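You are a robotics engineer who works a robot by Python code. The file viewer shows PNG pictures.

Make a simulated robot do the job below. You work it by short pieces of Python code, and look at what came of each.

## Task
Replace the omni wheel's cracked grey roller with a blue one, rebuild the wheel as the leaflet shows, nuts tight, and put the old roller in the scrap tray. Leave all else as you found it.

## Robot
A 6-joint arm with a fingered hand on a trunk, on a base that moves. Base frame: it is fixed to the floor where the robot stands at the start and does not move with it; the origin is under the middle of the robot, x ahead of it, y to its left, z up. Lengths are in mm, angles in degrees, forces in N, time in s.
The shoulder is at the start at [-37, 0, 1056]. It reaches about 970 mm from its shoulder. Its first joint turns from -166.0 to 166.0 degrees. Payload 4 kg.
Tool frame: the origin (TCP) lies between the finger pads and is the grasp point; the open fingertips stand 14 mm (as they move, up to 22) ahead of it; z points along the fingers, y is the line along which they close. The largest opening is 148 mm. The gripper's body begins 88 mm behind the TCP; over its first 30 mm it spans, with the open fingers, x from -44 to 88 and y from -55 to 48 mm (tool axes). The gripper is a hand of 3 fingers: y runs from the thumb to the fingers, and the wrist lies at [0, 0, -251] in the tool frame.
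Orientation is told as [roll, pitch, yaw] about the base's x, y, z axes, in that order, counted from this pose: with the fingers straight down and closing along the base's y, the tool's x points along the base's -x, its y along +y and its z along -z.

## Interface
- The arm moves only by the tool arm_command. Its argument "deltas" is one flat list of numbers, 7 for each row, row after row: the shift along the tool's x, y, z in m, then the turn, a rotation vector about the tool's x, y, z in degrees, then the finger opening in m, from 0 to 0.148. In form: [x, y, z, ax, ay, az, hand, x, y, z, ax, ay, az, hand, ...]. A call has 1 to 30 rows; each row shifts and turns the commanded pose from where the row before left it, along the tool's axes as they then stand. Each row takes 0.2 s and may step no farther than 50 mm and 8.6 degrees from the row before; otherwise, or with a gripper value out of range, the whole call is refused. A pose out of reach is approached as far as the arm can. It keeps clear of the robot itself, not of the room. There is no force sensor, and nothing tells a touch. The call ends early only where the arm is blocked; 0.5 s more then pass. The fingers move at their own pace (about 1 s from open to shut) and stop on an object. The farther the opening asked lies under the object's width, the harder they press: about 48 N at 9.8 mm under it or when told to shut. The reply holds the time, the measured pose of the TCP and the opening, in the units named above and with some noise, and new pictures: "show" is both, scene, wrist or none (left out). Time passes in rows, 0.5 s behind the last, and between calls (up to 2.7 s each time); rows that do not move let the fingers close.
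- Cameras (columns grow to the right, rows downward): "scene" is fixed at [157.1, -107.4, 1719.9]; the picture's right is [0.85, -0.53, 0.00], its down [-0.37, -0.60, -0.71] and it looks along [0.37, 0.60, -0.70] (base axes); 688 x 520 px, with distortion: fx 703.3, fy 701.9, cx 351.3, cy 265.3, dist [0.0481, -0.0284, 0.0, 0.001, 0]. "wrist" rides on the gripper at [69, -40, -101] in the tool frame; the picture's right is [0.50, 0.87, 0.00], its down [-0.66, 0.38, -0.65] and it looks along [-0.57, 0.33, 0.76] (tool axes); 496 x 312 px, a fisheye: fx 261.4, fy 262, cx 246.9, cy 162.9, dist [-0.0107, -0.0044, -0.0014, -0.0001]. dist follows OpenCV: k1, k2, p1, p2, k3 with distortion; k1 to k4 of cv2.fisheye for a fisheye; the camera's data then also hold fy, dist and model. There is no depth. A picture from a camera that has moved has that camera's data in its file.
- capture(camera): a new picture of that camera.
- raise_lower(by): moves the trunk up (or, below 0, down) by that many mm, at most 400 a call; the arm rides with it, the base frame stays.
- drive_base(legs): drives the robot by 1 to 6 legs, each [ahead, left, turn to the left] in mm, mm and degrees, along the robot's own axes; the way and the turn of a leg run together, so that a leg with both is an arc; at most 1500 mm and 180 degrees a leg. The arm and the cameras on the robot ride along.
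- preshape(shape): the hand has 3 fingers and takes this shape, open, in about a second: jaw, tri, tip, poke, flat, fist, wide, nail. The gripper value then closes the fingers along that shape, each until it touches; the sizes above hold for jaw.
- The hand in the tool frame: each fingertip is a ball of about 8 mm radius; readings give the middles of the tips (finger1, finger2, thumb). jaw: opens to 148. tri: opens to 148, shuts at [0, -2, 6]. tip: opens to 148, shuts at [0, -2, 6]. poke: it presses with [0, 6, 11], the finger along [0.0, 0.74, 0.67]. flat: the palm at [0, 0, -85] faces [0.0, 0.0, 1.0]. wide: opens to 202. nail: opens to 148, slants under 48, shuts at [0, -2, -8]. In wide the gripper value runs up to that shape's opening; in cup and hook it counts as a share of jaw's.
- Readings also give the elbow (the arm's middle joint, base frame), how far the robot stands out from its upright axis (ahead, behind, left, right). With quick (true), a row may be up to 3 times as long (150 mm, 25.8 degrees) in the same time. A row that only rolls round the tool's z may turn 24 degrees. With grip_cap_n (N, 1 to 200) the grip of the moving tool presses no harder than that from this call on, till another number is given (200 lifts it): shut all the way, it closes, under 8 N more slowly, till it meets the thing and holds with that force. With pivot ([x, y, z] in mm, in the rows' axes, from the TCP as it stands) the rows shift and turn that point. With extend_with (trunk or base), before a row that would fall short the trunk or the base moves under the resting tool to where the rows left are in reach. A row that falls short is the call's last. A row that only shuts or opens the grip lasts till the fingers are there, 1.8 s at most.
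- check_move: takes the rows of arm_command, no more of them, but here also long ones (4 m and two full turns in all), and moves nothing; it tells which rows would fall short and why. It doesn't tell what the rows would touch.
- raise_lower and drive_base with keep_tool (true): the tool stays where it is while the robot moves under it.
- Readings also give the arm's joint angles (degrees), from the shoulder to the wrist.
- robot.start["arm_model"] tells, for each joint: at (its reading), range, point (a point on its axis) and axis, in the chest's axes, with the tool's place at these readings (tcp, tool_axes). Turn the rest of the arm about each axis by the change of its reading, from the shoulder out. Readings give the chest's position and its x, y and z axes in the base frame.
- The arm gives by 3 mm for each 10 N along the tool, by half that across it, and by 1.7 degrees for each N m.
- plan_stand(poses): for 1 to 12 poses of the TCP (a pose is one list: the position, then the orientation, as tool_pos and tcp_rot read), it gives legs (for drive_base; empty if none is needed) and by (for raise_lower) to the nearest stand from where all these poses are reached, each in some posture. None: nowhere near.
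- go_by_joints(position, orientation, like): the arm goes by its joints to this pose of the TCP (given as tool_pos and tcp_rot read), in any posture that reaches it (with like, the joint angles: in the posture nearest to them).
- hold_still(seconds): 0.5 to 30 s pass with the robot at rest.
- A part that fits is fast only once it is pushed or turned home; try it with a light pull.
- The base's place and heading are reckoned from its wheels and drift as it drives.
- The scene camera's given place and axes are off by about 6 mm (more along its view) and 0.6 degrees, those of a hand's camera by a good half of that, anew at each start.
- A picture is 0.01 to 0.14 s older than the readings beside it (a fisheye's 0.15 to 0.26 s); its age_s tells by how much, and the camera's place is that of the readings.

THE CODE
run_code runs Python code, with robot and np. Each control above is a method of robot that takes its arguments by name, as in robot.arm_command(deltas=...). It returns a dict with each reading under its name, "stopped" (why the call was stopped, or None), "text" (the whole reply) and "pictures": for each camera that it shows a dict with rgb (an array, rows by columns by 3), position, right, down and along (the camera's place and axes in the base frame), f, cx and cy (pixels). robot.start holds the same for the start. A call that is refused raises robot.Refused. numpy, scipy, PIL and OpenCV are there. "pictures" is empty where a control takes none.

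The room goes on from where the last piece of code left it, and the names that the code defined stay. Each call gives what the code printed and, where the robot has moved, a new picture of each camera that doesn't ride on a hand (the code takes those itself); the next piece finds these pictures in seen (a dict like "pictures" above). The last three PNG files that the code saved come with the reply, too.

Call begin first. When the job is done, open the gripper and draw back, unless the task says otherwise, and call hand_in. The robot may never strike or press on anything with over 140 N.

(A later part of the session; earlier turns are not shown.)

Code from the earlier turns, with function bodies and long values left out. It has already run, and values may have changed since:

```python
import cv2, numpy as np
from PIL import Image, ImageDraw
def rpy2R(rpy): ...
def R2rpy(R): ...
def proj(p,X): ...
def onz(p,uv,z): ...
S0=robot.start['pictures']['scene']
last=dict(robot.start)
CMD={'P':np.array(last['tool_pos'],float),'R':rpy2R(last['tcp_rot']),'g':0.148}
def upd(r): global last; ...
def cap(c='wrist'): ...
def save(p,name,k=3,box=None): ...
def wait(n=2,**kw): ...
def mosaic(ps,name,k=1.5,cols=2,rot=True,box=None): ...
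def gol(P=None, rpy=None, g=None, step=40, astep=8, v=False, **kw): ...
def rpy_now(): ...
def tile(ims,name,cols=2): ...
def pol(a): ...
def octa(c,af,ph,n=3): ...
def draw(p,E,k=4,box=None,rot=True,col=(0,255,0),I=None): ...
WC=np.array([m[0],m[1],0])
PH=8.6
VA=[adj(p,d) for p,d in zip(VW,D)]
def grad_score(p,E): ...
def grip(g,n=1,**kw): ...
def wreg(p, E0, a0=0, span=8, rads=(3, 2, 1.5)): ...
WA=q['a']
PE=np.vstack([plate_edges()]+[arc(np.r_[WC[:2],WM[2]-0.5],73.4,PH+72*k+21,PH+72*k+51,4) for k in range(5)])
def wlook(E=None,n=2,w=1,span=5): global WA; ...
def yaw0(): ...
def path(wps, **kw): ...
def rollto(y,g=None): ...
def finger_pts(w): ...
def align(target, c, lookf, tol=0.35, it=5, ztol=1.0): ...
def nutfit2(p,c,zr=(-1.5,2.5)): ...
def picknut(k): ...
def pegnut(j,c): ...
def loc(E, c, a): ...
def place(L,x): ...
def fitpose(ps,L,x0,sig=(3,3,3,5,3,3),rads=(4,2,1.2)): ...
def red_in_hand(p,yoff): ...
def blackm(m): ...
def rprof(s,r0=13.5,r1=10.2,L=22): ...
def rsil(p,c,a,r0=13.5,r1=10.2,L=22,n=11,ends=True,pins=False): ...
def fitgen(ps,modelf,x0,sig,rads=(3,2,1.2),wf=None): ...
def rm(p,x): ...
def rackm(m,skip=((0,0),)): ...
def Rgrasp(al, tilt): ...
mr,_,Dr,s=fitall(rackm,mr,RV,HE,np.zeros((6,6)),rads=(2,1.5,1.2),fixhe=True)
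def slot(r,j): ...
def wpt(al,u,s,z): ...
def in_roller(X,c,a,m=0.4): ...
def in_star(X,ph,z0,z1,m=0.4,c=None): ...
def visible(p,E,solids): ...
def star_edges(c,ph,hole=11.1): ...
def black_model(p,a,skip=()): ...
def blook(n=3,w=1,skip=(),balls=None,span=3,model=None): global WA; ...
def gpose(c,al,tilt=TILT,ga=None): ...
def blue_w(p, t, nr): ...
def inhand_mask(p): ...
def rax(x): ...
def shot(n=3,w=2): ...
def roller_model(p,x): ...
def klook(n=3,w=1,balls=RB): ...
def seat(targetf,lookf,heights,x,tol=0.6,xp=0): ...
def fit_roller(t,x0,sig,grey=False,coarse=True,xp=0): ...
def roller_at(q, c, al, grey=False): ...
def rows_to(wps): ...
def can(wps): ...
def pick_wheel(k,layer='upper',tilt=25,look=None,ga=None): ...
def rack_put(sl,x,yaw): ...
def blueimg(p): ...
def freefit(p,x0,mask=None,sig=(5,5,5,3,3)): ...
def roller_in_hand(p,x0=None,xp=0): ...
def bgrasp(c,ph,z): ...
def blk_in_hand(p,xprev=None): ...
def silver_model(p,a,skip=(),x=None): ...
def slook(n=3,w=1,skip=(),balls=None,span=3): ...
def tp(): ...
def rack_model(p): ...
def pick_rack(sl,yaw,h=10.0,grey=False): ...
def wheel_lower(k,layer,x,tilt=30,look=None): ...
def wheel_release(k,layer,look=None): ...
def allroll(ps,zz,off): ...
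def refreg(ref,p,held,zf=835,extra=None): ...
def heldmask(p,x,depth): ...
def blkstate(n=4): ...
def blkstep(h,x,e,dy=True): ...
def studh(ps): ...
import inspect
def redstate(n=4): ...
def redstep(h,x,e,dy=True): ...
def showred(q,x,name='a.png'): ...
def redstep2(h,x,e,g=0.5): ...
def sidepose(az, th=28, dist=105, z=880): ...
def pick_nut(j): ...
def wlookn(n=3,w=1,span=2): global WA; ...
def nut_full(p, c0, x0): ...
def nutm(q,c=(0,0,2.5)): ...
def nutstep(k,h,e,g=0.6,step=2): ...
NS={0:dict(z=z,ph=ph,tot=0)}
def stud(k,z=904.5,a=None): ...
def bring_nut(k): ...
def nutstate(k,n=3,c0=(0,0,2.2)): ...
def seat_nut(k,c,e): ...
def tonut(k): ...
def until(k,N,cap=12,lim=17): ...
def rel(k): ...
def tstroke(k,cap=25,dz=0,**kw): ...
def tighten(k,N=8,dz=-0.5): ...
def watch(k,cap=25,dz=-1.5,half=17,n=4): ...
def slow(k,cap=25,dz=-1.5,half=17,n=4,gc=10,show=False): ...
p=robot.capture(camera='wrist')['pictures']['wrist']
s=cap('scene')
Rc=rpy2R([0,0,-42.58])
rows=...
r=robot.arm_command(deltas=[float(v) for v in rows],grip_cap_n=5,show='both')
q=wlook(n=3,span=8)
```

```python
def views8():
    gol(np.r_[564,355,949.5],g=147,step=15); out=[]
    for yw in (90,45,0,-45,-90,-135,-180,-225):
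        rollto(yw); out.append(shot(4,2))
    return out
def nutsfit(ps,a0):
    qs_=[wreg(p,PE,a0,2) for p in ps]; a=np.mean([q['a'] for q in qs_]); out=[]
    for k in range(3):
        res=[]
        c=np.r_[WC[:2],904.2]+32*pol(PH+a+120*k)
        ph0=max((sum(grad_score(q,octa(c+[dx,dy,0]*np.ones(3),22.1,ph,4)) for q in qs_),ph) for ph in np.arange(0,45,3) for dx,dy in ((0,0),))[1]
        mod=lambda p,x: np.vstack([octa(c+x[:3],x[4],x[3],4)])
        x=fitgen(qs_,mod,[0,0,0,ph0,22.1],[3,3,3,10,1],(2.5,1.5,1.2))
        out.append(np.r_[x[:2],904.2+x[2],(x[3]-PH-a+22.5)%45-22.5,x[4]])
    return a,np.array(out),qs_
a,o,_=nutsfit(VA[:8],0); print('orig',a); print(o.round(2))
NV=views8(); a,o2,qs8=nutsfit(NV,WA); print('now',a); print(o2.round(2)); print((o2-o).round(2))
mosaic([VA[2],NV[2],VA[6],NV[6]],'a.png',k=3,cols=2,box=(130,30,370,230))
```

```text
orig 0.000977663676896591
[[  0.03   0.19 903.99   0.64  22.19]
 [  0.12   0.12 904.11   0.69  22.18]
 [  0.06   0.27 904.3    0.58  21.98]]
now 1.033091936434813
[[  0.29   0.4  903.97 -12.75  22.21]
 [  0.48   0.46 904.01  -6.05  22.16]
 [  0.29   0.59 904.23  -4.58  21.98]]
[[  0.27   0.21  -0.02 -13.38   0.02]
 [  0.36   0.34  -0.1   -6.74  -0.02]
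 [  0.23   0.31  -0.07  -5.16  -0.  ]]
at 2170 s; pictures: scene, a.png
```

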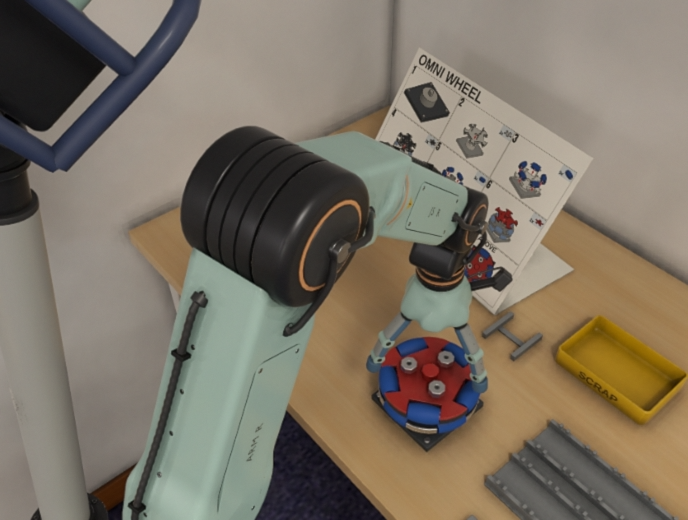

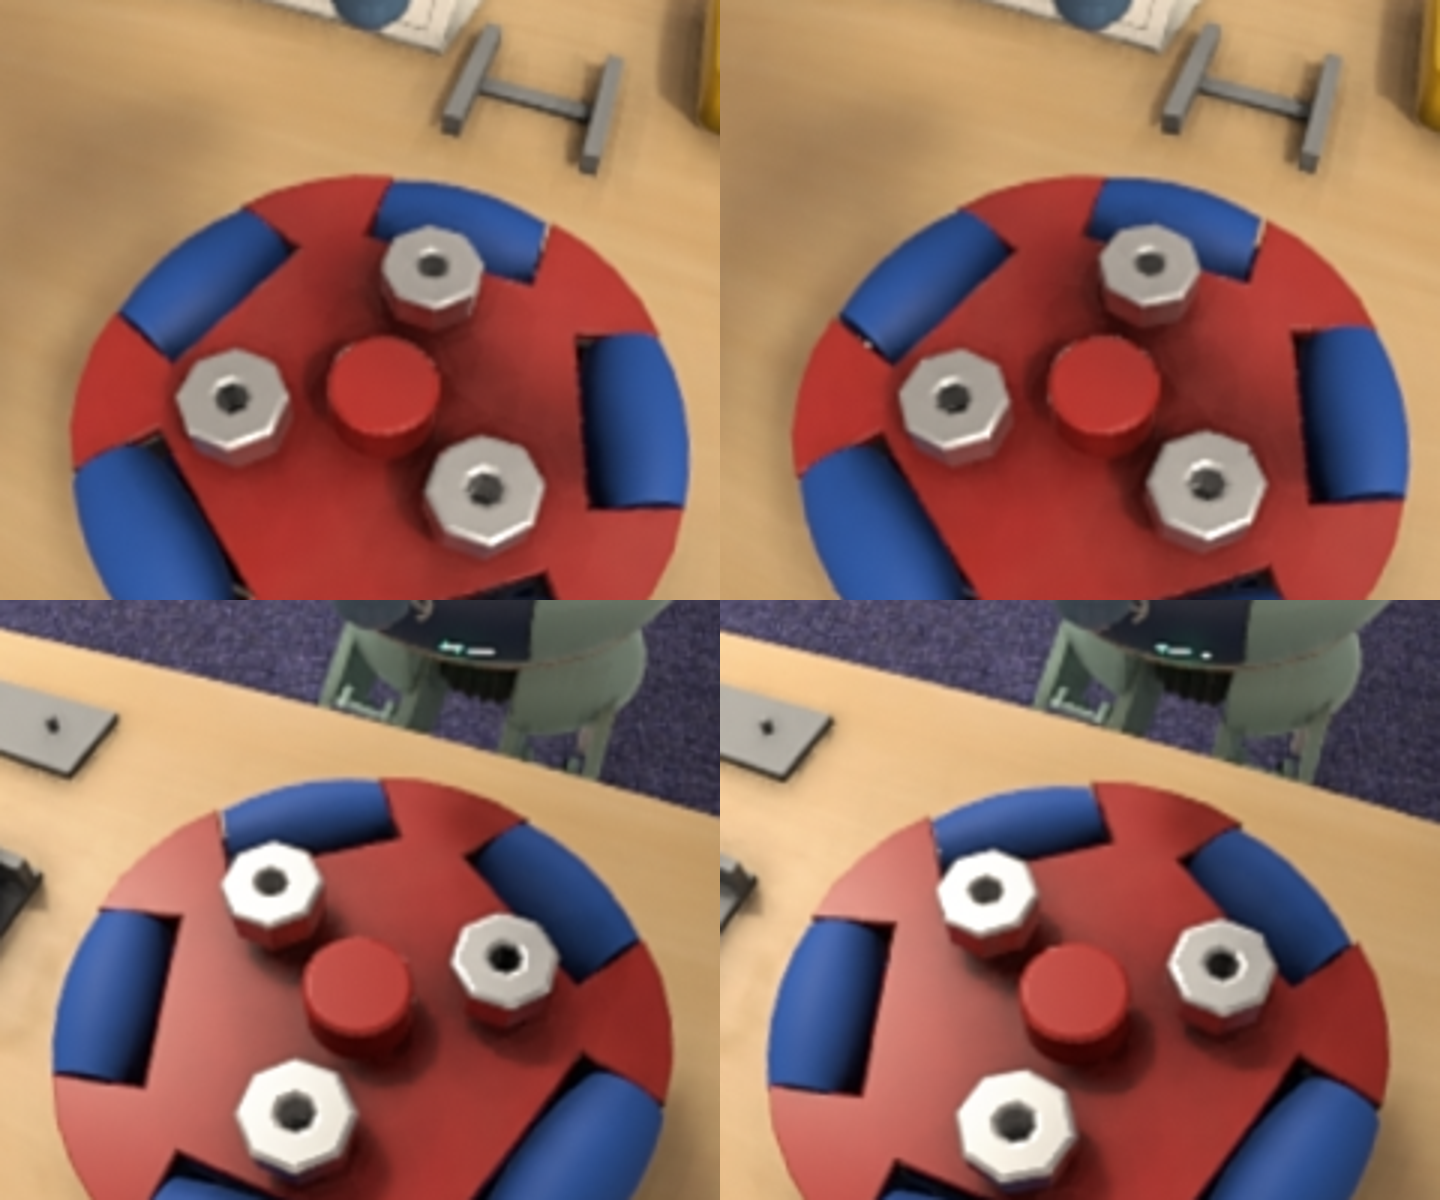

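```python
def safe(k,cap=25,dz=-1.0,half=16,n=4,gc=11):
    zg=904.2+3.5+dz; s=stud(k); yc=yaw0(); Pu=np.r_[s[:2],zg+4]; Pg=np.r_[s[:2],zg]; a0=yc+half; a1=yc-half; y=rpy_now()[2]; r0=rel(k)
    path([(Pu,y+(a0-y)*i/3,36) for i in (1,2,3)]+[(Pg,a0,36)])
    grip(gc,2,grip_cap_n=cap); wait(1); log=[]
    for i in range(n+1):
        a=a0+(a1-a0)*i/n
        if i: path([(Pg,0.5*(a+rpy_now()[2]),gc),(Pg,a,gc)])
        T=np.array(last['fingertips']); dev=np.linalg.norm(np.array(last['tool_pos'])-Pg); an=np.degrees(np.arctan2(T[:,1],T[:,0]))-[30,150,-90]
        log.append((last['grip_width'],round(dev,1),int(np.abs(an).max())))
        if dev>4 or np.abs(an).max()>22 or np.hypot(T[:,0],T[:,1]).min()<10.5: print('abort'); break
    grip(36); path([(Pu,a,36)]+[(Pu,a+(yc-a)*i/3,36) for i in (1,2,3)])
    q=wlook(n=3); sc_,z,ph2=nutfit2(q,stud(k,903.8)); NS[k]['ph']=ph2; d=(rel(k)-r0+36)%45-36; NS[k]['tot']+=d
    print('nut',k,log,'| turn %.1f rel %.1f z %.2f WA %.1f'%(d,rel(k),z,WA)); return q,d
rollto(yaw0()); grip(36,2); NS[0]['z']=904.2; q=tonut(0)
for i in range(3): q,d=safe(0)
draw(q,octa(stud(0,903.9),22.1,NS[0]['ph'],4),5,(150,40,350,200)).save('a.png')
```

```text
nut 0 z 903.61 ph 42.8 rel -11.8 WA 1.0
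abort
nut 0 [(20.8, np.float64(2.2), 2), (20.9, np.float64(2.0), 10), (21.5, np.float64(2.8), 9), (22.2, np.float64(4.3), 24)] | turn -3.3 rel -15.1 z 903.70 WA -2.1
abort
nut 0 [(18.4, np.float64(1.4), 5), (18.7, np.float64(0.8), 7), (18.7, np.float64(2.2), 12), (19.1, np.float64(2.8), 25)] | turn -2.0 rel -17.1 z 903.59 WA -3.5
abort
nut 0 [(21.0, np.float64(2.6), 1), (21.5, np.float64(1.0), 7), (21.5, np.float64(0.7), 16), (21.4, np.float64(2.5), 16), (17.8, np.float64(6.7), 267)] | turn -6.3 rel 21.6 z 903.61 WA 3.3
at 2208 s; pictures: scene, a.png
```

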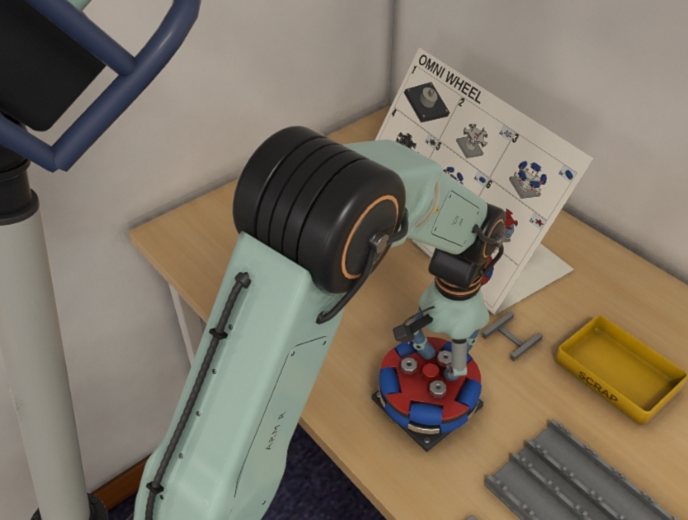

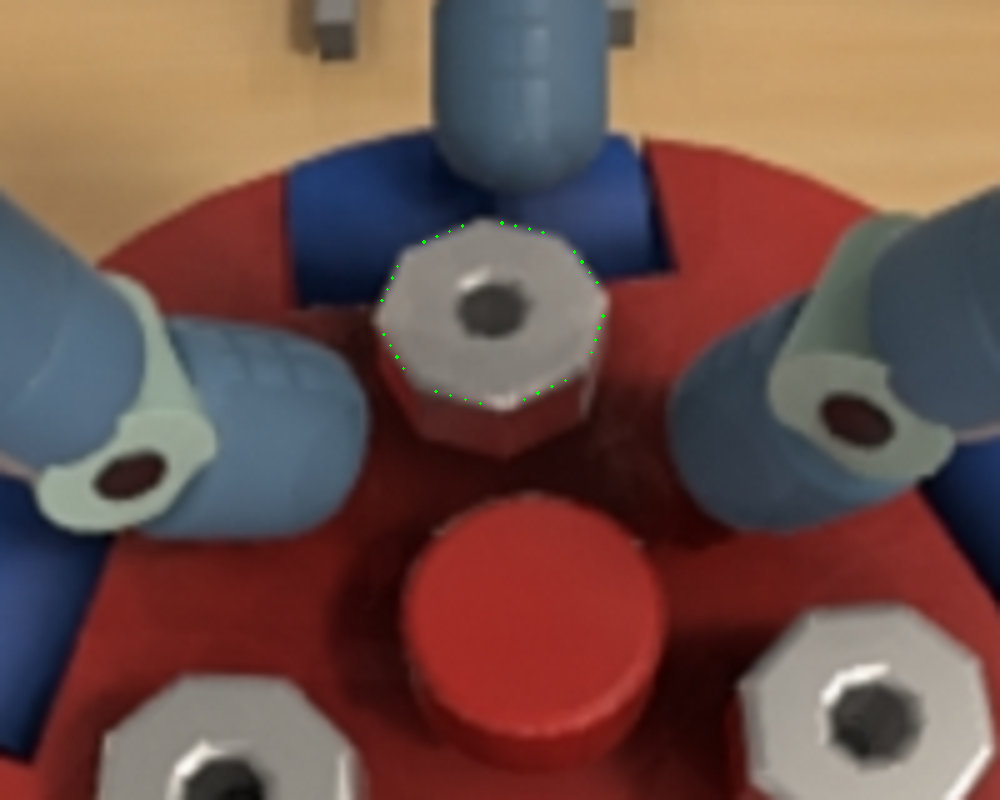

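```python
exec(inspect.getsource(safe).replace("np.abs(an).max()>22","np.abs(an).max()>13").replace("dev>4","dev>3.3"))
NS[2]['z']=904.2; q=tonut(2)
for i in range(3): q,d=safe(2,n=6)
NS[1]['z']=904.2; q=tonut(1)
for i in range(2): q,d=safe(1,n=6)
draw(q,octa(stud(1,904.4),22.1,NS[1]['ph'],4),5,(150,40,350,200)).save('a.png')
```

```text
nut 2 z 903.76 ph 7.3 rel -4.8 WA 3.5
nut 2 [(22.1, np.float64(1.0), 2), (22.3, np.float64(1.0), 5), (22.5, np.float64(0.5), 5), (22.1, np.float64(0.6), 7), (22.1, np.float64(1.2), 9), (22.1, np.float64(1.5), 9), (22.3, np.float64(2.9), 9)] | turn -2.9 rel -7.8 z 903.96 WA -3.0
nut 2 [(23.1, np.float64(1.3), 3), (22.9, np.float64(1.4), 3), (23.0, np.float64(0.7), 5), (23.1, np.float64(0.7), 7), (22.9, np.float64(1.9), 5), (22.9, np.float64(2.0), 7), (23.2, np.float64(1.8), 5)] | turn -11.0 rel -18.7 z 903.75 WA -5.1
abort
nut 2 [(16.1, np.float64(1.3), 1), (16.5, np.float64(1.3), 9), (16.8, np.float64(1.0), 9), (16.1, np.float64(1.4), 15)] | turn -5.8 rel 20.5 z 903.81 WA -5.3
nut 1 z 904.23 ph -1.3 rel -4.5 WA -5.4
nut 1 [(21.7, np.float64(1.0), 1), (21.1, np.float64(0.6), 2), (21.0, np.float64(1.8), 10), (20.8, np.float64(2.2), 10), (20.8, np.float64(1.3), 10), (20.9, np.float64(1.5), 10), (20.8, np.float64(1.5), 12)] | turn -2.7 rel -7.2 z 904.14 WA -5.2
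abort
nut 1 [(21.1, np.float64(0.8), 4), (21.1, np.float64(1.1), 3), (21.0, np.float64(2.0), 5), (21.1, np.float64(2.2), 8), (21.1, np.float64(1.9), 10), (21.1, np.float64(1.8), 10), (21.1, np.float64(1.9), 14)] | turn 0.9 rel -6.3 z 904.10 WA -5.3
at 2272 s; pictures: scene, a.png
```

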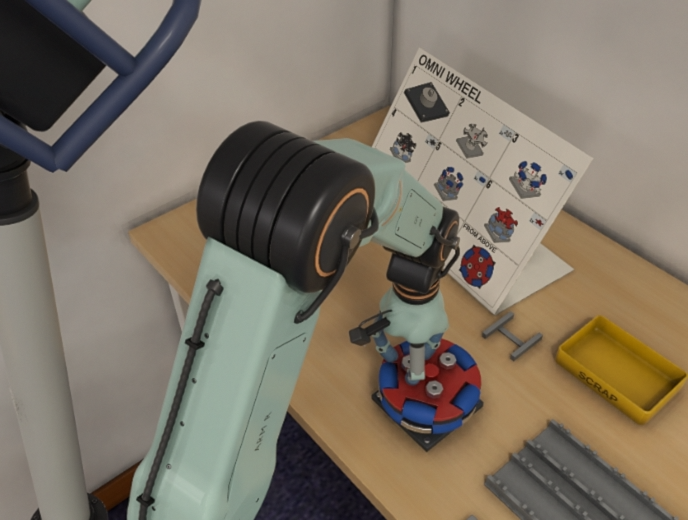

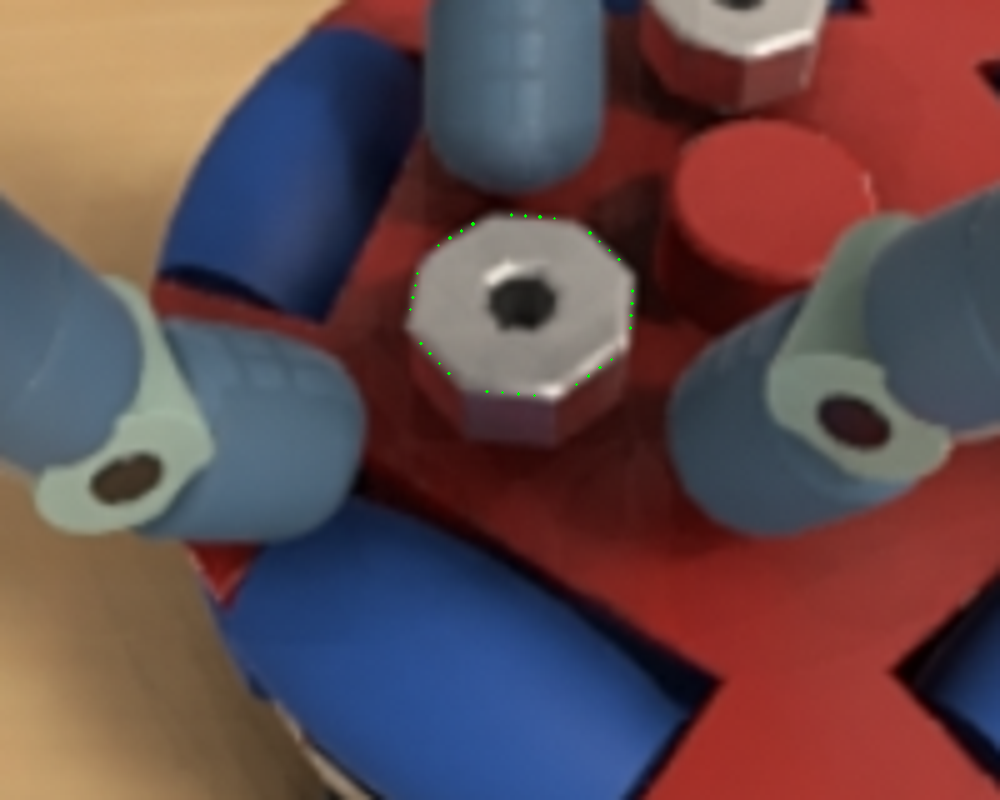

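```python
def safe2(k,cap=25,dz=-1.0,a_s=16,a_e=-16,n=6,gc=11,lim=14):
    zg=904.2+3.5+dz; s=stud(k); yc=yaw0(); Pu=np.r_[s[:2],zg+4]; Pg=np.r_[s[:2],zg]; a0=yc+a_s; a1=yc+a_e; y=rpy_now()[2]; r0=rel(k)
    path([(Pu,y+(a0-y)*i/3,36) for i in (1,2,3)]+[(Pg,a0,36)])
    grip(gc,2,grip_cap_n=cap); wait(1); log=[]
    for i in range(n+1):
        a=a0+(a1-a0)*i/n
        if i: path([(Pg,0.5*(a+rpy_now()[2]),gc),(Pg,a,gc)])
        T=np.array(last['fingertips']); dev=float(np.linalg.norm(np.array(last['tool_pos'])-Pg)); an=np.degrees(np.arctan2(T[:,1],T[:,0]))-[30,150,-90]
        log.append((last['grip_width'],round(dev,1),an.round().astype(int).tolist()))
        if dev>3.3 or np.abs(an).max()>lim or np.hypot(T[:,0],T[:,1]).min()<10.5: print('abort'); break
    grip(36); path([(Pu,a,36)]+[(Pu,a+(yc-a)*i/3,36) for i in (1,2,3)])
    q=wlook(n=3); sc_,z,ph2=nutfit2(q,stud(k,903.8)); NS[k]['ph']=ph2; d=(rel(k)-r0+36)%45-36; NS[k]['tot']+=d
    print('nut',k,log,'\n   turn %.1f rel %.1f z %.2f WA %.1f'%(d,rel(k),z,WA)); return q,d
for a_s,dz in ((9,-1.0),(12,-0.3),(19,-1.0)):
    q,d=safe2(1,a_s=a_s,a_e=-17,dz=dz)
    if rel(1)>15: break
draw(q,octa(stud(1,904.4),22.1,NS[1]['ph'],4),5,(150,40,350,200)).save('a.png')
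```

```text
nut 1 [(21.4, 1.3, [2, 3, 0]), (21.4, 1.3, [-3, -2, 0]), (21.4, 1.5, [-3, -5, 0]), (21.0, 1.1, [-13, -5, 1]), (21.0, 2.4, [-6, -4, 1]), (21.3, 2.4, [-6, -4, -3]), (21.2, 2.2, [-6, -4, -3])] 
   turn -4.5 rel -10.8 z 904.09 WA -5.2
abort
nut 1 [(20.7, 1.2, [-2, -1, -1]), (20.9, 1.4, [-2, -1, -1]), (20.9, 3.3, [-6, -1, -1]), (20.9, 3.7, [-10, -3, -1])] 
   turn 0.1 rel -10.7 z 904.08 WA -5.0
abort
nut 1 [(22.6, 1.5, [-1, -4, 0]), (22.6, 2.3, [-5, -2, 0]), (22.3, 2.3, [-9, -9, 0]), (21.6, 1.3, [-5, 28, 3])] 
   turn -3.1 rel -13.8 z 904.12 WA -4.9
at 2301 s; pictures: scene, a.png
```

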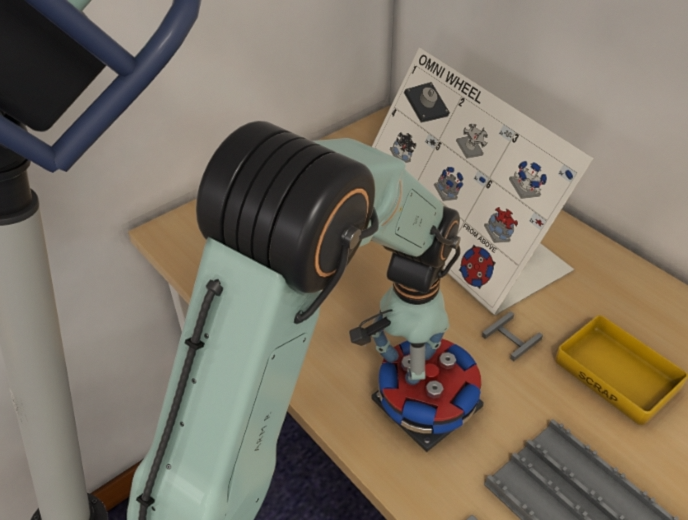

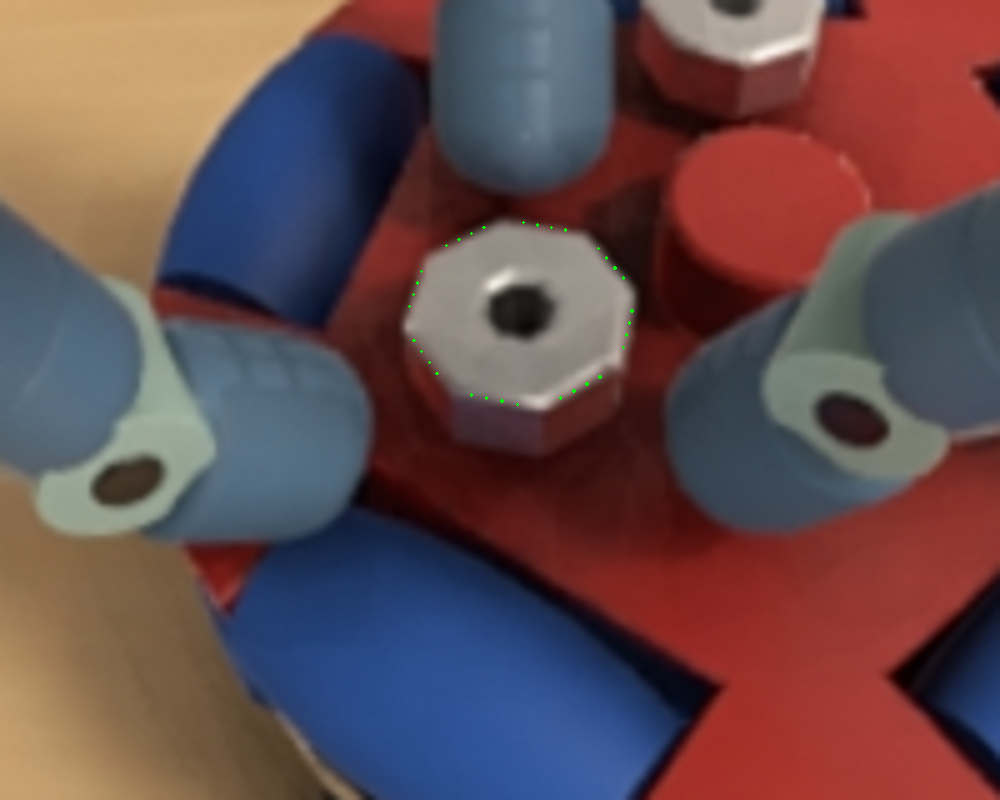

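```python
gol(np.r_[CMD['P'][:2],925],step=6); gol(np.r_[CMD['P'][:2],950],step=15)
GREY=True
x,I=pick_rack((1,5),mr[2],grey=True); I.save('a.png')
```

```text
found [0.39 0.27 0.12 0.73 1.87] hand [-5.13 -2.18 22.78]
found [ 0.11 -0.11  0.68  0.48  1.52] hand [0.13 0.61 6.4 ]
found [ 0.27 -0.    0.5   0.63  1.22] hand [ 0.52 -0.73  0.04]
33.4 [[19.1, 11.8, 5.3], [-19.2, 12.0, 5.0], [-0.8, -23.4, 5.1]]
in hand [ 0.07 -5.66 11.05 -0.5  -1.11] 32.6
at 2315 s; pictures: scene, a.png
```

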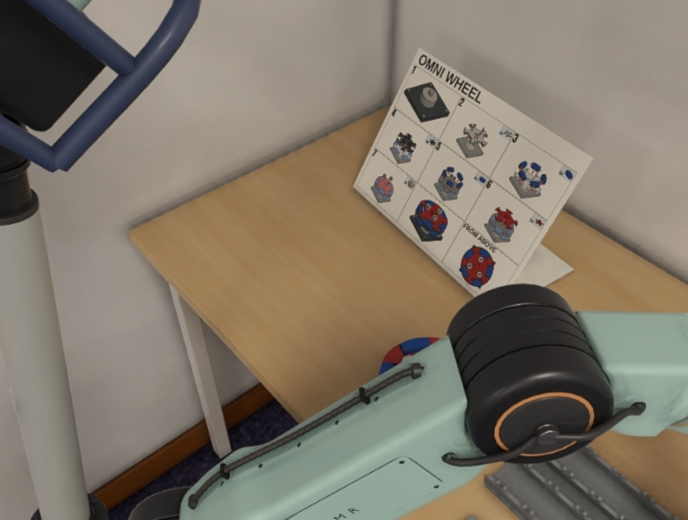

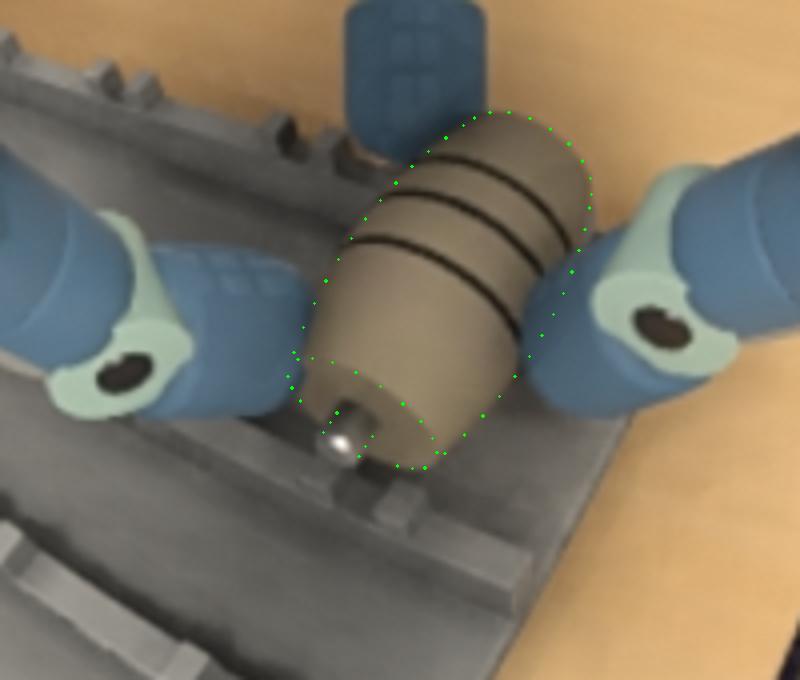

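```python
e=[0,-7,8.6]; T=np.array([846,241,900.])
assert can([(np.r_[T[:2],935],e),(T,e),(np.r_[T[:2],847],e)])
gol(np.r_[T[:2],935],e,step=20); gol(T,step=15)
p=shot(2); x,t=roller_in_hand(p); print(x,last['grip_width'],p['P'])
I=draw(p,np.array([[846,241,822,1,0,0],[846,241,852,1,0,0]]),2.5); I.save('a.png')
```

```text
[ 0.1  -5.72 10.99 -0.62 -1.25] 32.6 [847.3  240.47 899.9 ]
at 2320 s; pictures: scene, a.png
```

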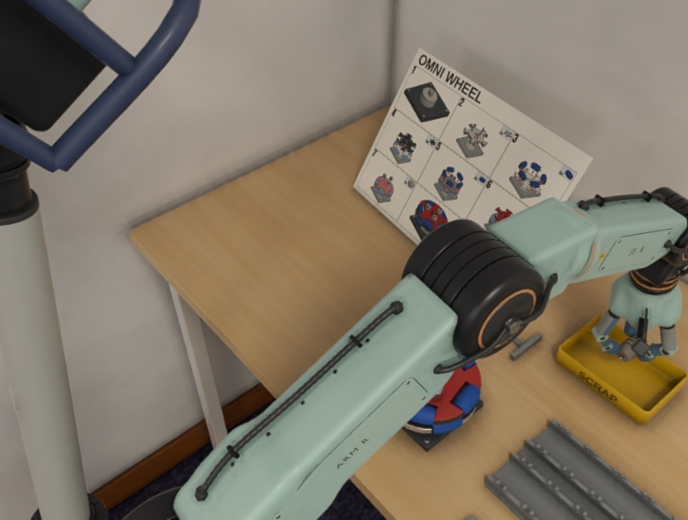

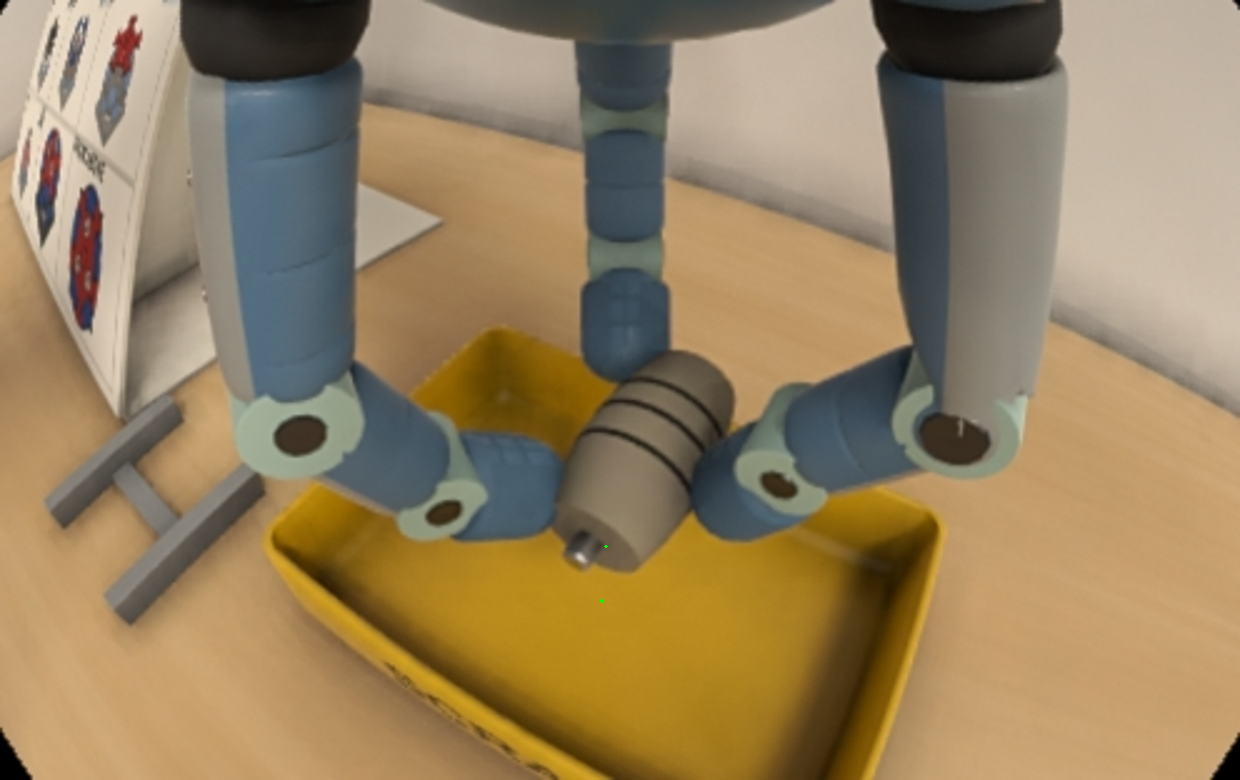

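```python
uv=np.array([(268,540),(497,328),(943,520)])/2.5; uv=np.c_[496-uv[:,0]-0.5,312-uv[:,1]-0.5]
C=onz(p,uv,852); print(C, np.linalg.norm(C[0]-C[1]),np.linalg.norm(C[2]-C[1]), (C[0]+C[2])/2)
print(finger_pts(42))
```

```text
[[785.36 307.18 852.  ]
 [887.87 322.81 852.  ]
 [911.59 169.89 852.  ]] 103.70264428414788 154.75416758119272 [848.48 238.54 852.  ]
[[  36.   -100.  ]
 [  54.22  -41.11]
 [  43.94   -8.12]
 [  29.      6.  ]]
at 2320 s; pictures: none, as the robot has not moved
```

```python
TCN=(C[0]+C[2])/2; ux=(C[1]-C[0])/np.linalg.norm(C[1]-C[0])
def clear(P,e,w=42):
    R=rpy2R(e); F=finger_pts(w); best=99
    for a in np.radians([30,150,270]):
        J=np.c_[F[:,0]*np.cos(a),F[:,0]*np.sin(a),F[:,1]]
        for (A,B,r0,r1) in [(J[1],J[2],12.5,12),(J[2],J[3],12,10.5)]:
            for t in np.linspace(0,1,10):
                X=P+R@(A+(B-A)*t); dx=49.5-abs((X-TCN)@ux); dz=max(X[2]-852,0)
                best=min(best,(np.hypot(dx,dz) if dx>0 else dz)-(r0+(r1-r0)*t))
    return best
for e in ([0,-7,8.6],[-3,-5,-21.4],[0,0,-21.4]):
    b=max((clear(np.r_[TCN[:2]+d*ux[:2],849],e),d) for d in np.arange(-16,10,1.0)); P=np.r_[TCN[:2]+b[1]*ux[:2],849]
    print(e,b,P,can([(np.r_[P[:2],900],e),(P,e)]))
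```

```text
[0, -7, 8.6] (np.float64(0.8955758711318165), np.float64(3.0)) [851.44 238.99 849.  ] True
[-3, -5, -21.4] (np.float64(5.081816695411343), np.float64(-10.0)) [838.59 237.03 849.  ] True
[0, 0, -21.4] (np.float64(5.259844548157016), np.float64(-11.0)) [837.6  236.88 849.  ] True
at 2320 s; pictures: scene
```

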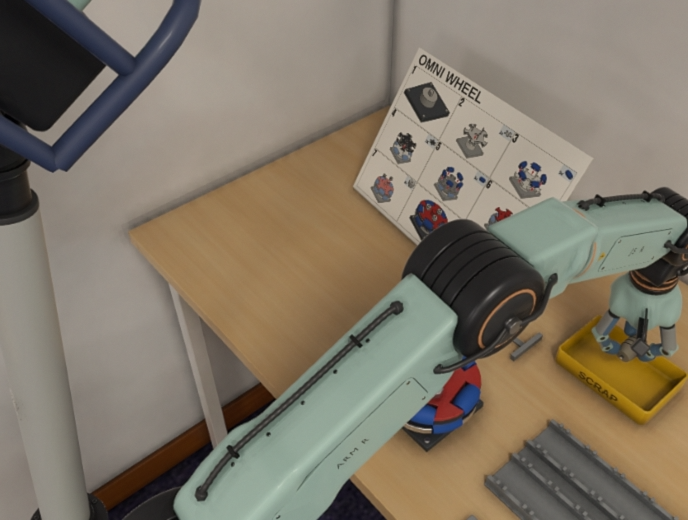

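```python
e=[-3,-5,-21.4]; P=np.array([838.6,237,848.5])
gol(np.r_[P[:2],895],e,step=8); gol(np.r_[P[:2],865],step=8); gol(P,step=4); wait(1); print(last['tool_pos'],last['grip_width'])
p1=shot(1,0)
grip(42,2); wait(2); gol(P+[0,0,20],step=5); gol(P+[0,0,70],step=15); wait(5)
p2=shot(2); mosaic([p1,p2],'a.png',k=2,cols=1)
```

```text
[840.4, 236.3, 848.8] 32.6
at 2330 s; pictures: scene, a.png
```

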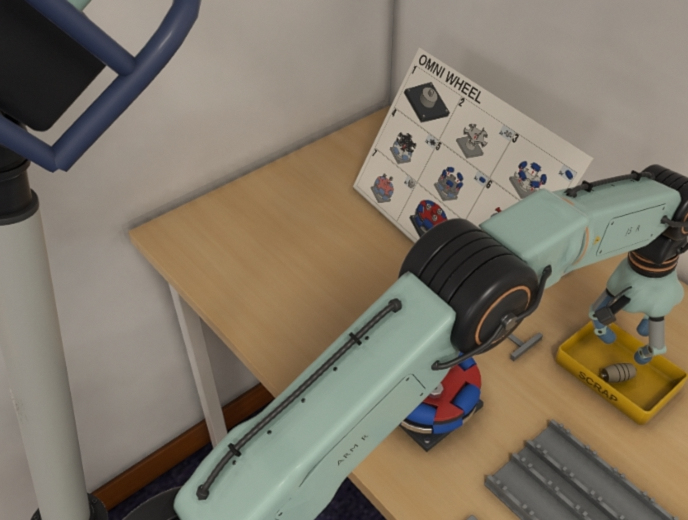

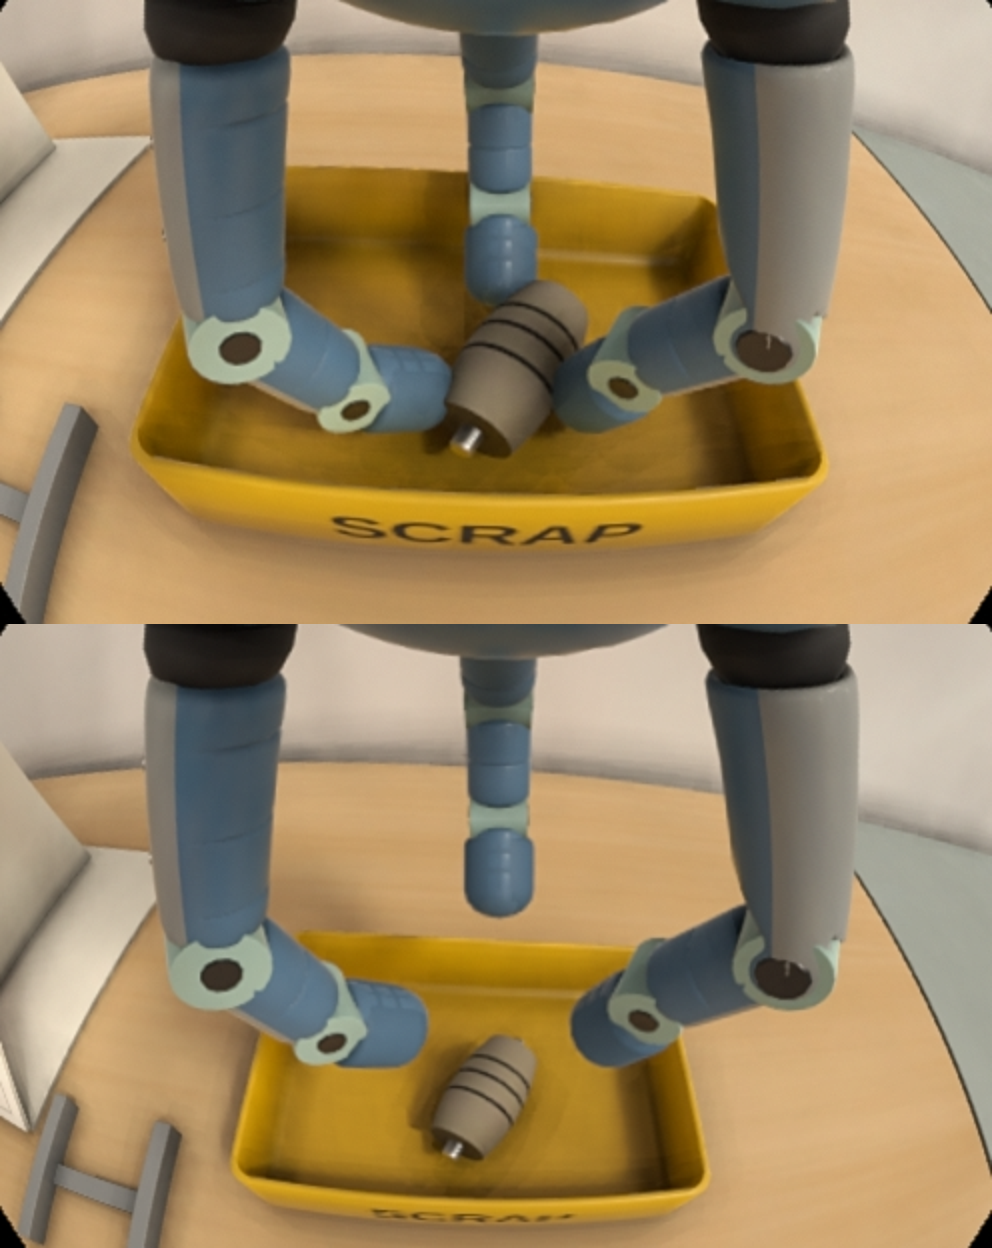

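```python
gol(np.r_[CMD['P'][:2],960],step=20); gol(np.r_[564,355,960],[0,0,0],step=30)
NV=views8(); a,o3,qs8=nutsfit(NV,WA); WA=a; print('now',a); print(o3.round(2)); print((o3-o).round(2)); print([q['d'][:3].round(1).tolist() for q in qs8])
mosaic([NV[i] for i in (0,2,4,6)],'a.png',k=2.6,cols=2,box=(110,10,390,240))
ims=[]
for az in (-80,-160,20):
    P,e=sidepose(az,th=20,dist=150,z=895)
    if not can([(np.r_[CMD['P'][:2],960],[0,0,rpy_now()[2]]),(np.r_[P[:2],960],[0,0,0.5*(e[2]+rpy_now()[2])]),(np.r_[P[:2],960],e),(P,e)]): print('skip',az); continue
    if az==-160: print(P,e); continue
    gol(np.r_[CMD['P'][:2],960],g=70,step=20); gol(None,[0,0,rpy_now()[2]]); gol(np.r_[P[:2],960],[0,0,e[2]],step=25); gol(None,e); gol(P,step=20)
    p=shot(6); uv=np.ravel(proj(p,np.array([np.r_[WC[:2],868]])))
    ims.append(Image.fromarray(p['rgb']).crop((int(uv[0])-100,int(uv[1])-60,int(uv[0])+100,int(uv[1])+60)).rotate(180).resize((1000,600),Image.BICUBIC))
tile(ims,'b.png',cols=1)
gol(np.r_[CMD['P'][:2],960],step=20); gol(None,[0,0,rpy_now()[2]])
```

```text
now -4.834955002150759
[[  0.31   0.32 903.85  22.38  22.22]
 [  0.54   0.39 904.   -12.88  22.16]
 [  0.31   0.52 904.3   22.05  21.94]]
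[[  0.29   0.13  -0.14  21.74   0.03]
 [  0.42   0.26  -0.11 -13.56  -0.02]
 [  0.25   0.25   0.    21.48  -0.04]]
[[0.9, 0.6, 0.7], [0.7, -0.3, 1.4], [0.1, 0.4, 0.6], [-0.2, 1.1, 0.1], [0.1, 1.0, 0.3], [-0.1, 0.8, -0.4], [-0.3, 1.5, -0.3], [-0.1, 0.5, -0.1]]
[706.53 403.61 895.  ] [  10.31  -17.23 -191.57]
would fall short: row 7, 8 (row 7: joint 3 at its end (1 is at the shoulder); short by 2.0 mm and 18.0 degrees; the last pose is in reach with the trunk moved by -150.0 mm; with extend_with the robot looks for a place from which the rows are in reach)
fingertips at the last pose, as now bent (base frame): [[398.0, 331.0, 881.0], [467.0, 318.0, 903.0], [422.0, 262.0, 881.0]]
skip 20
at 2355 s; pictures: scene, a.png, b.png
```

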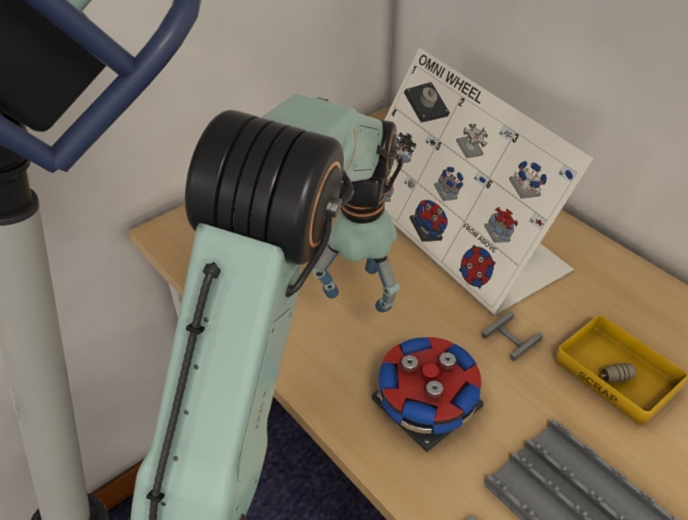

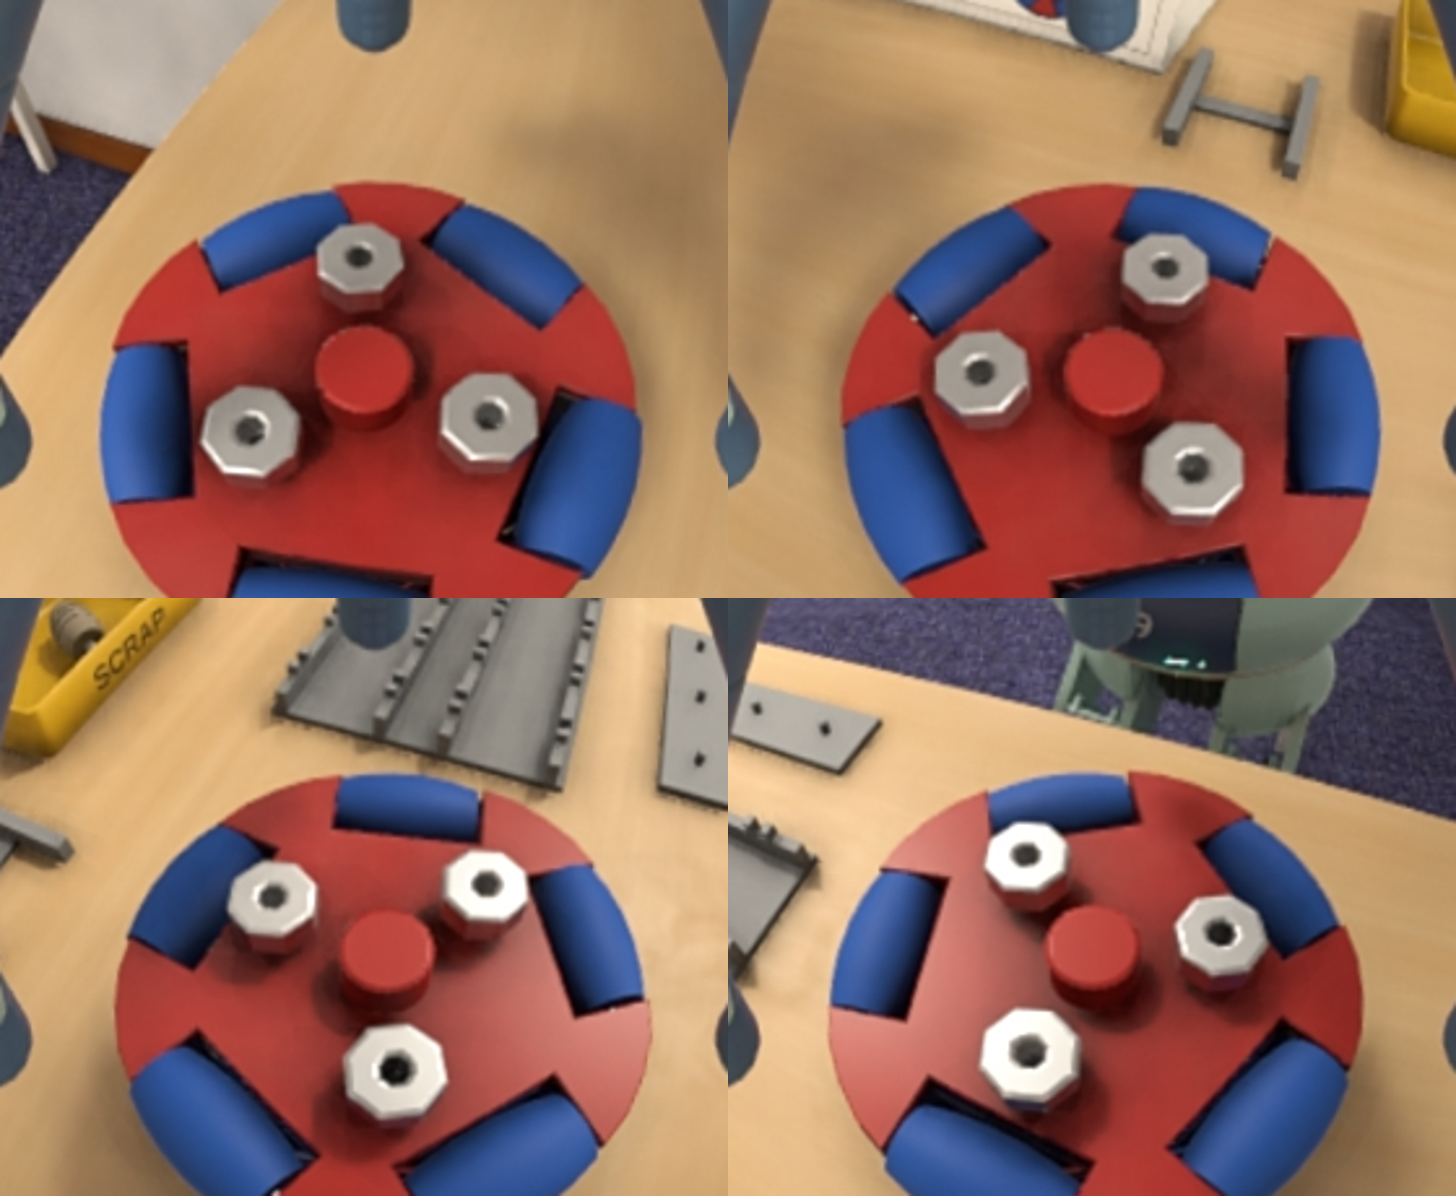

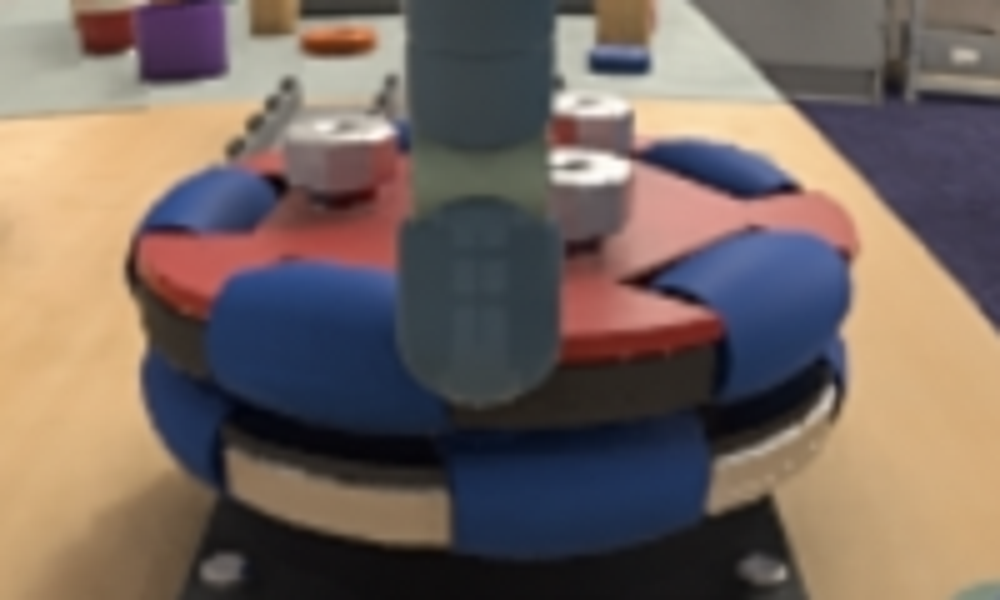

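```python
P=np.array([500,500,1080.]); e=[0,0,-60]
assert can([(np.r_[CMD['P'][:2],1080],[0,0,rpy_now()[2]]),(P,e)])
gol(np.r_[CMD['P'][:2],1080],step=25); gol(P,e,g=148,step=25); upd(robot.hold_still(seconds=2))
s=cap('scene'); box=(330,30,688,520)
tile([Image.fromarray(x_['rgb']).crop(box).resize((716,980),Image.BICUBIC) for x_ in (S0,s)],'a.png'); print(last['tool_pos'],last['grip_width'])
```

```text
[504.2, 500.6, 1078.5] 146.6
at 2360 s; pictures: scene, a.png
```

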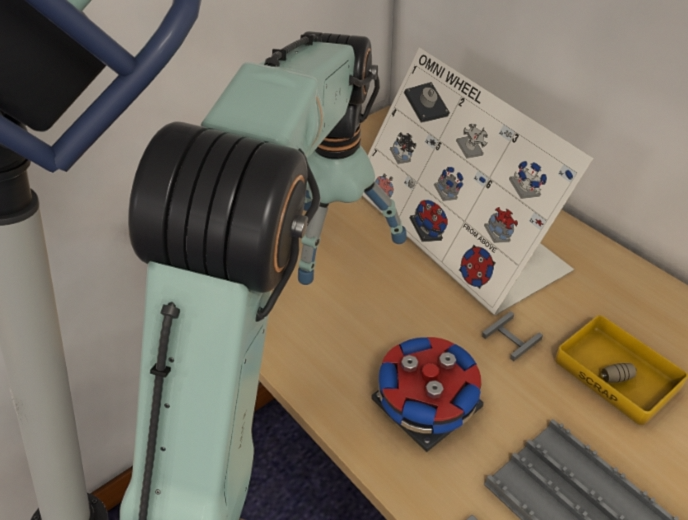

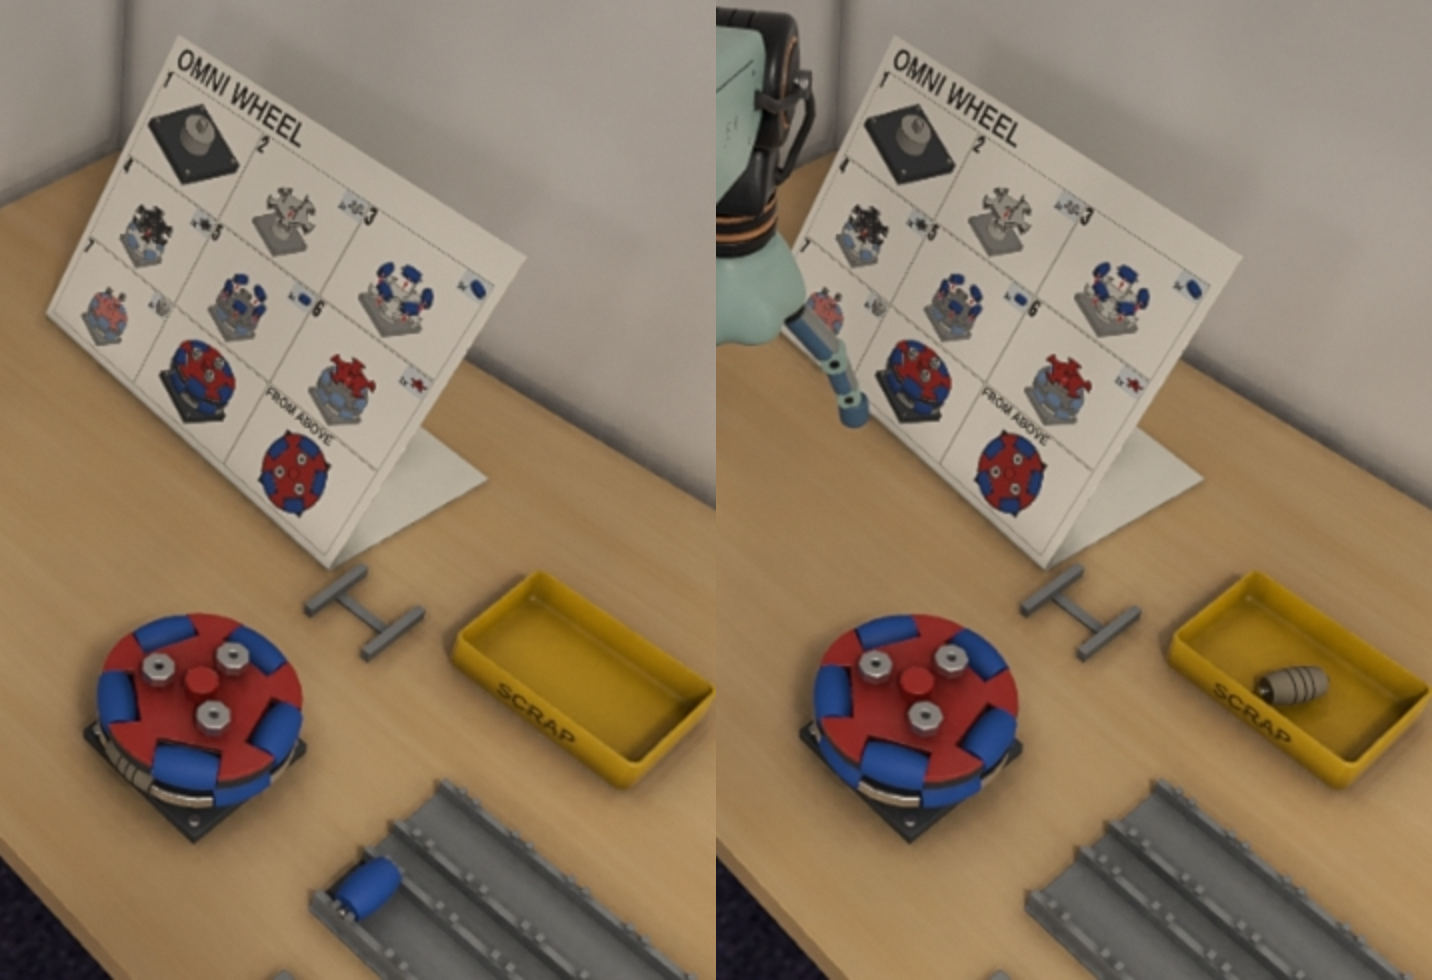

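Request:
hand_in()

```text
Handed in.
```

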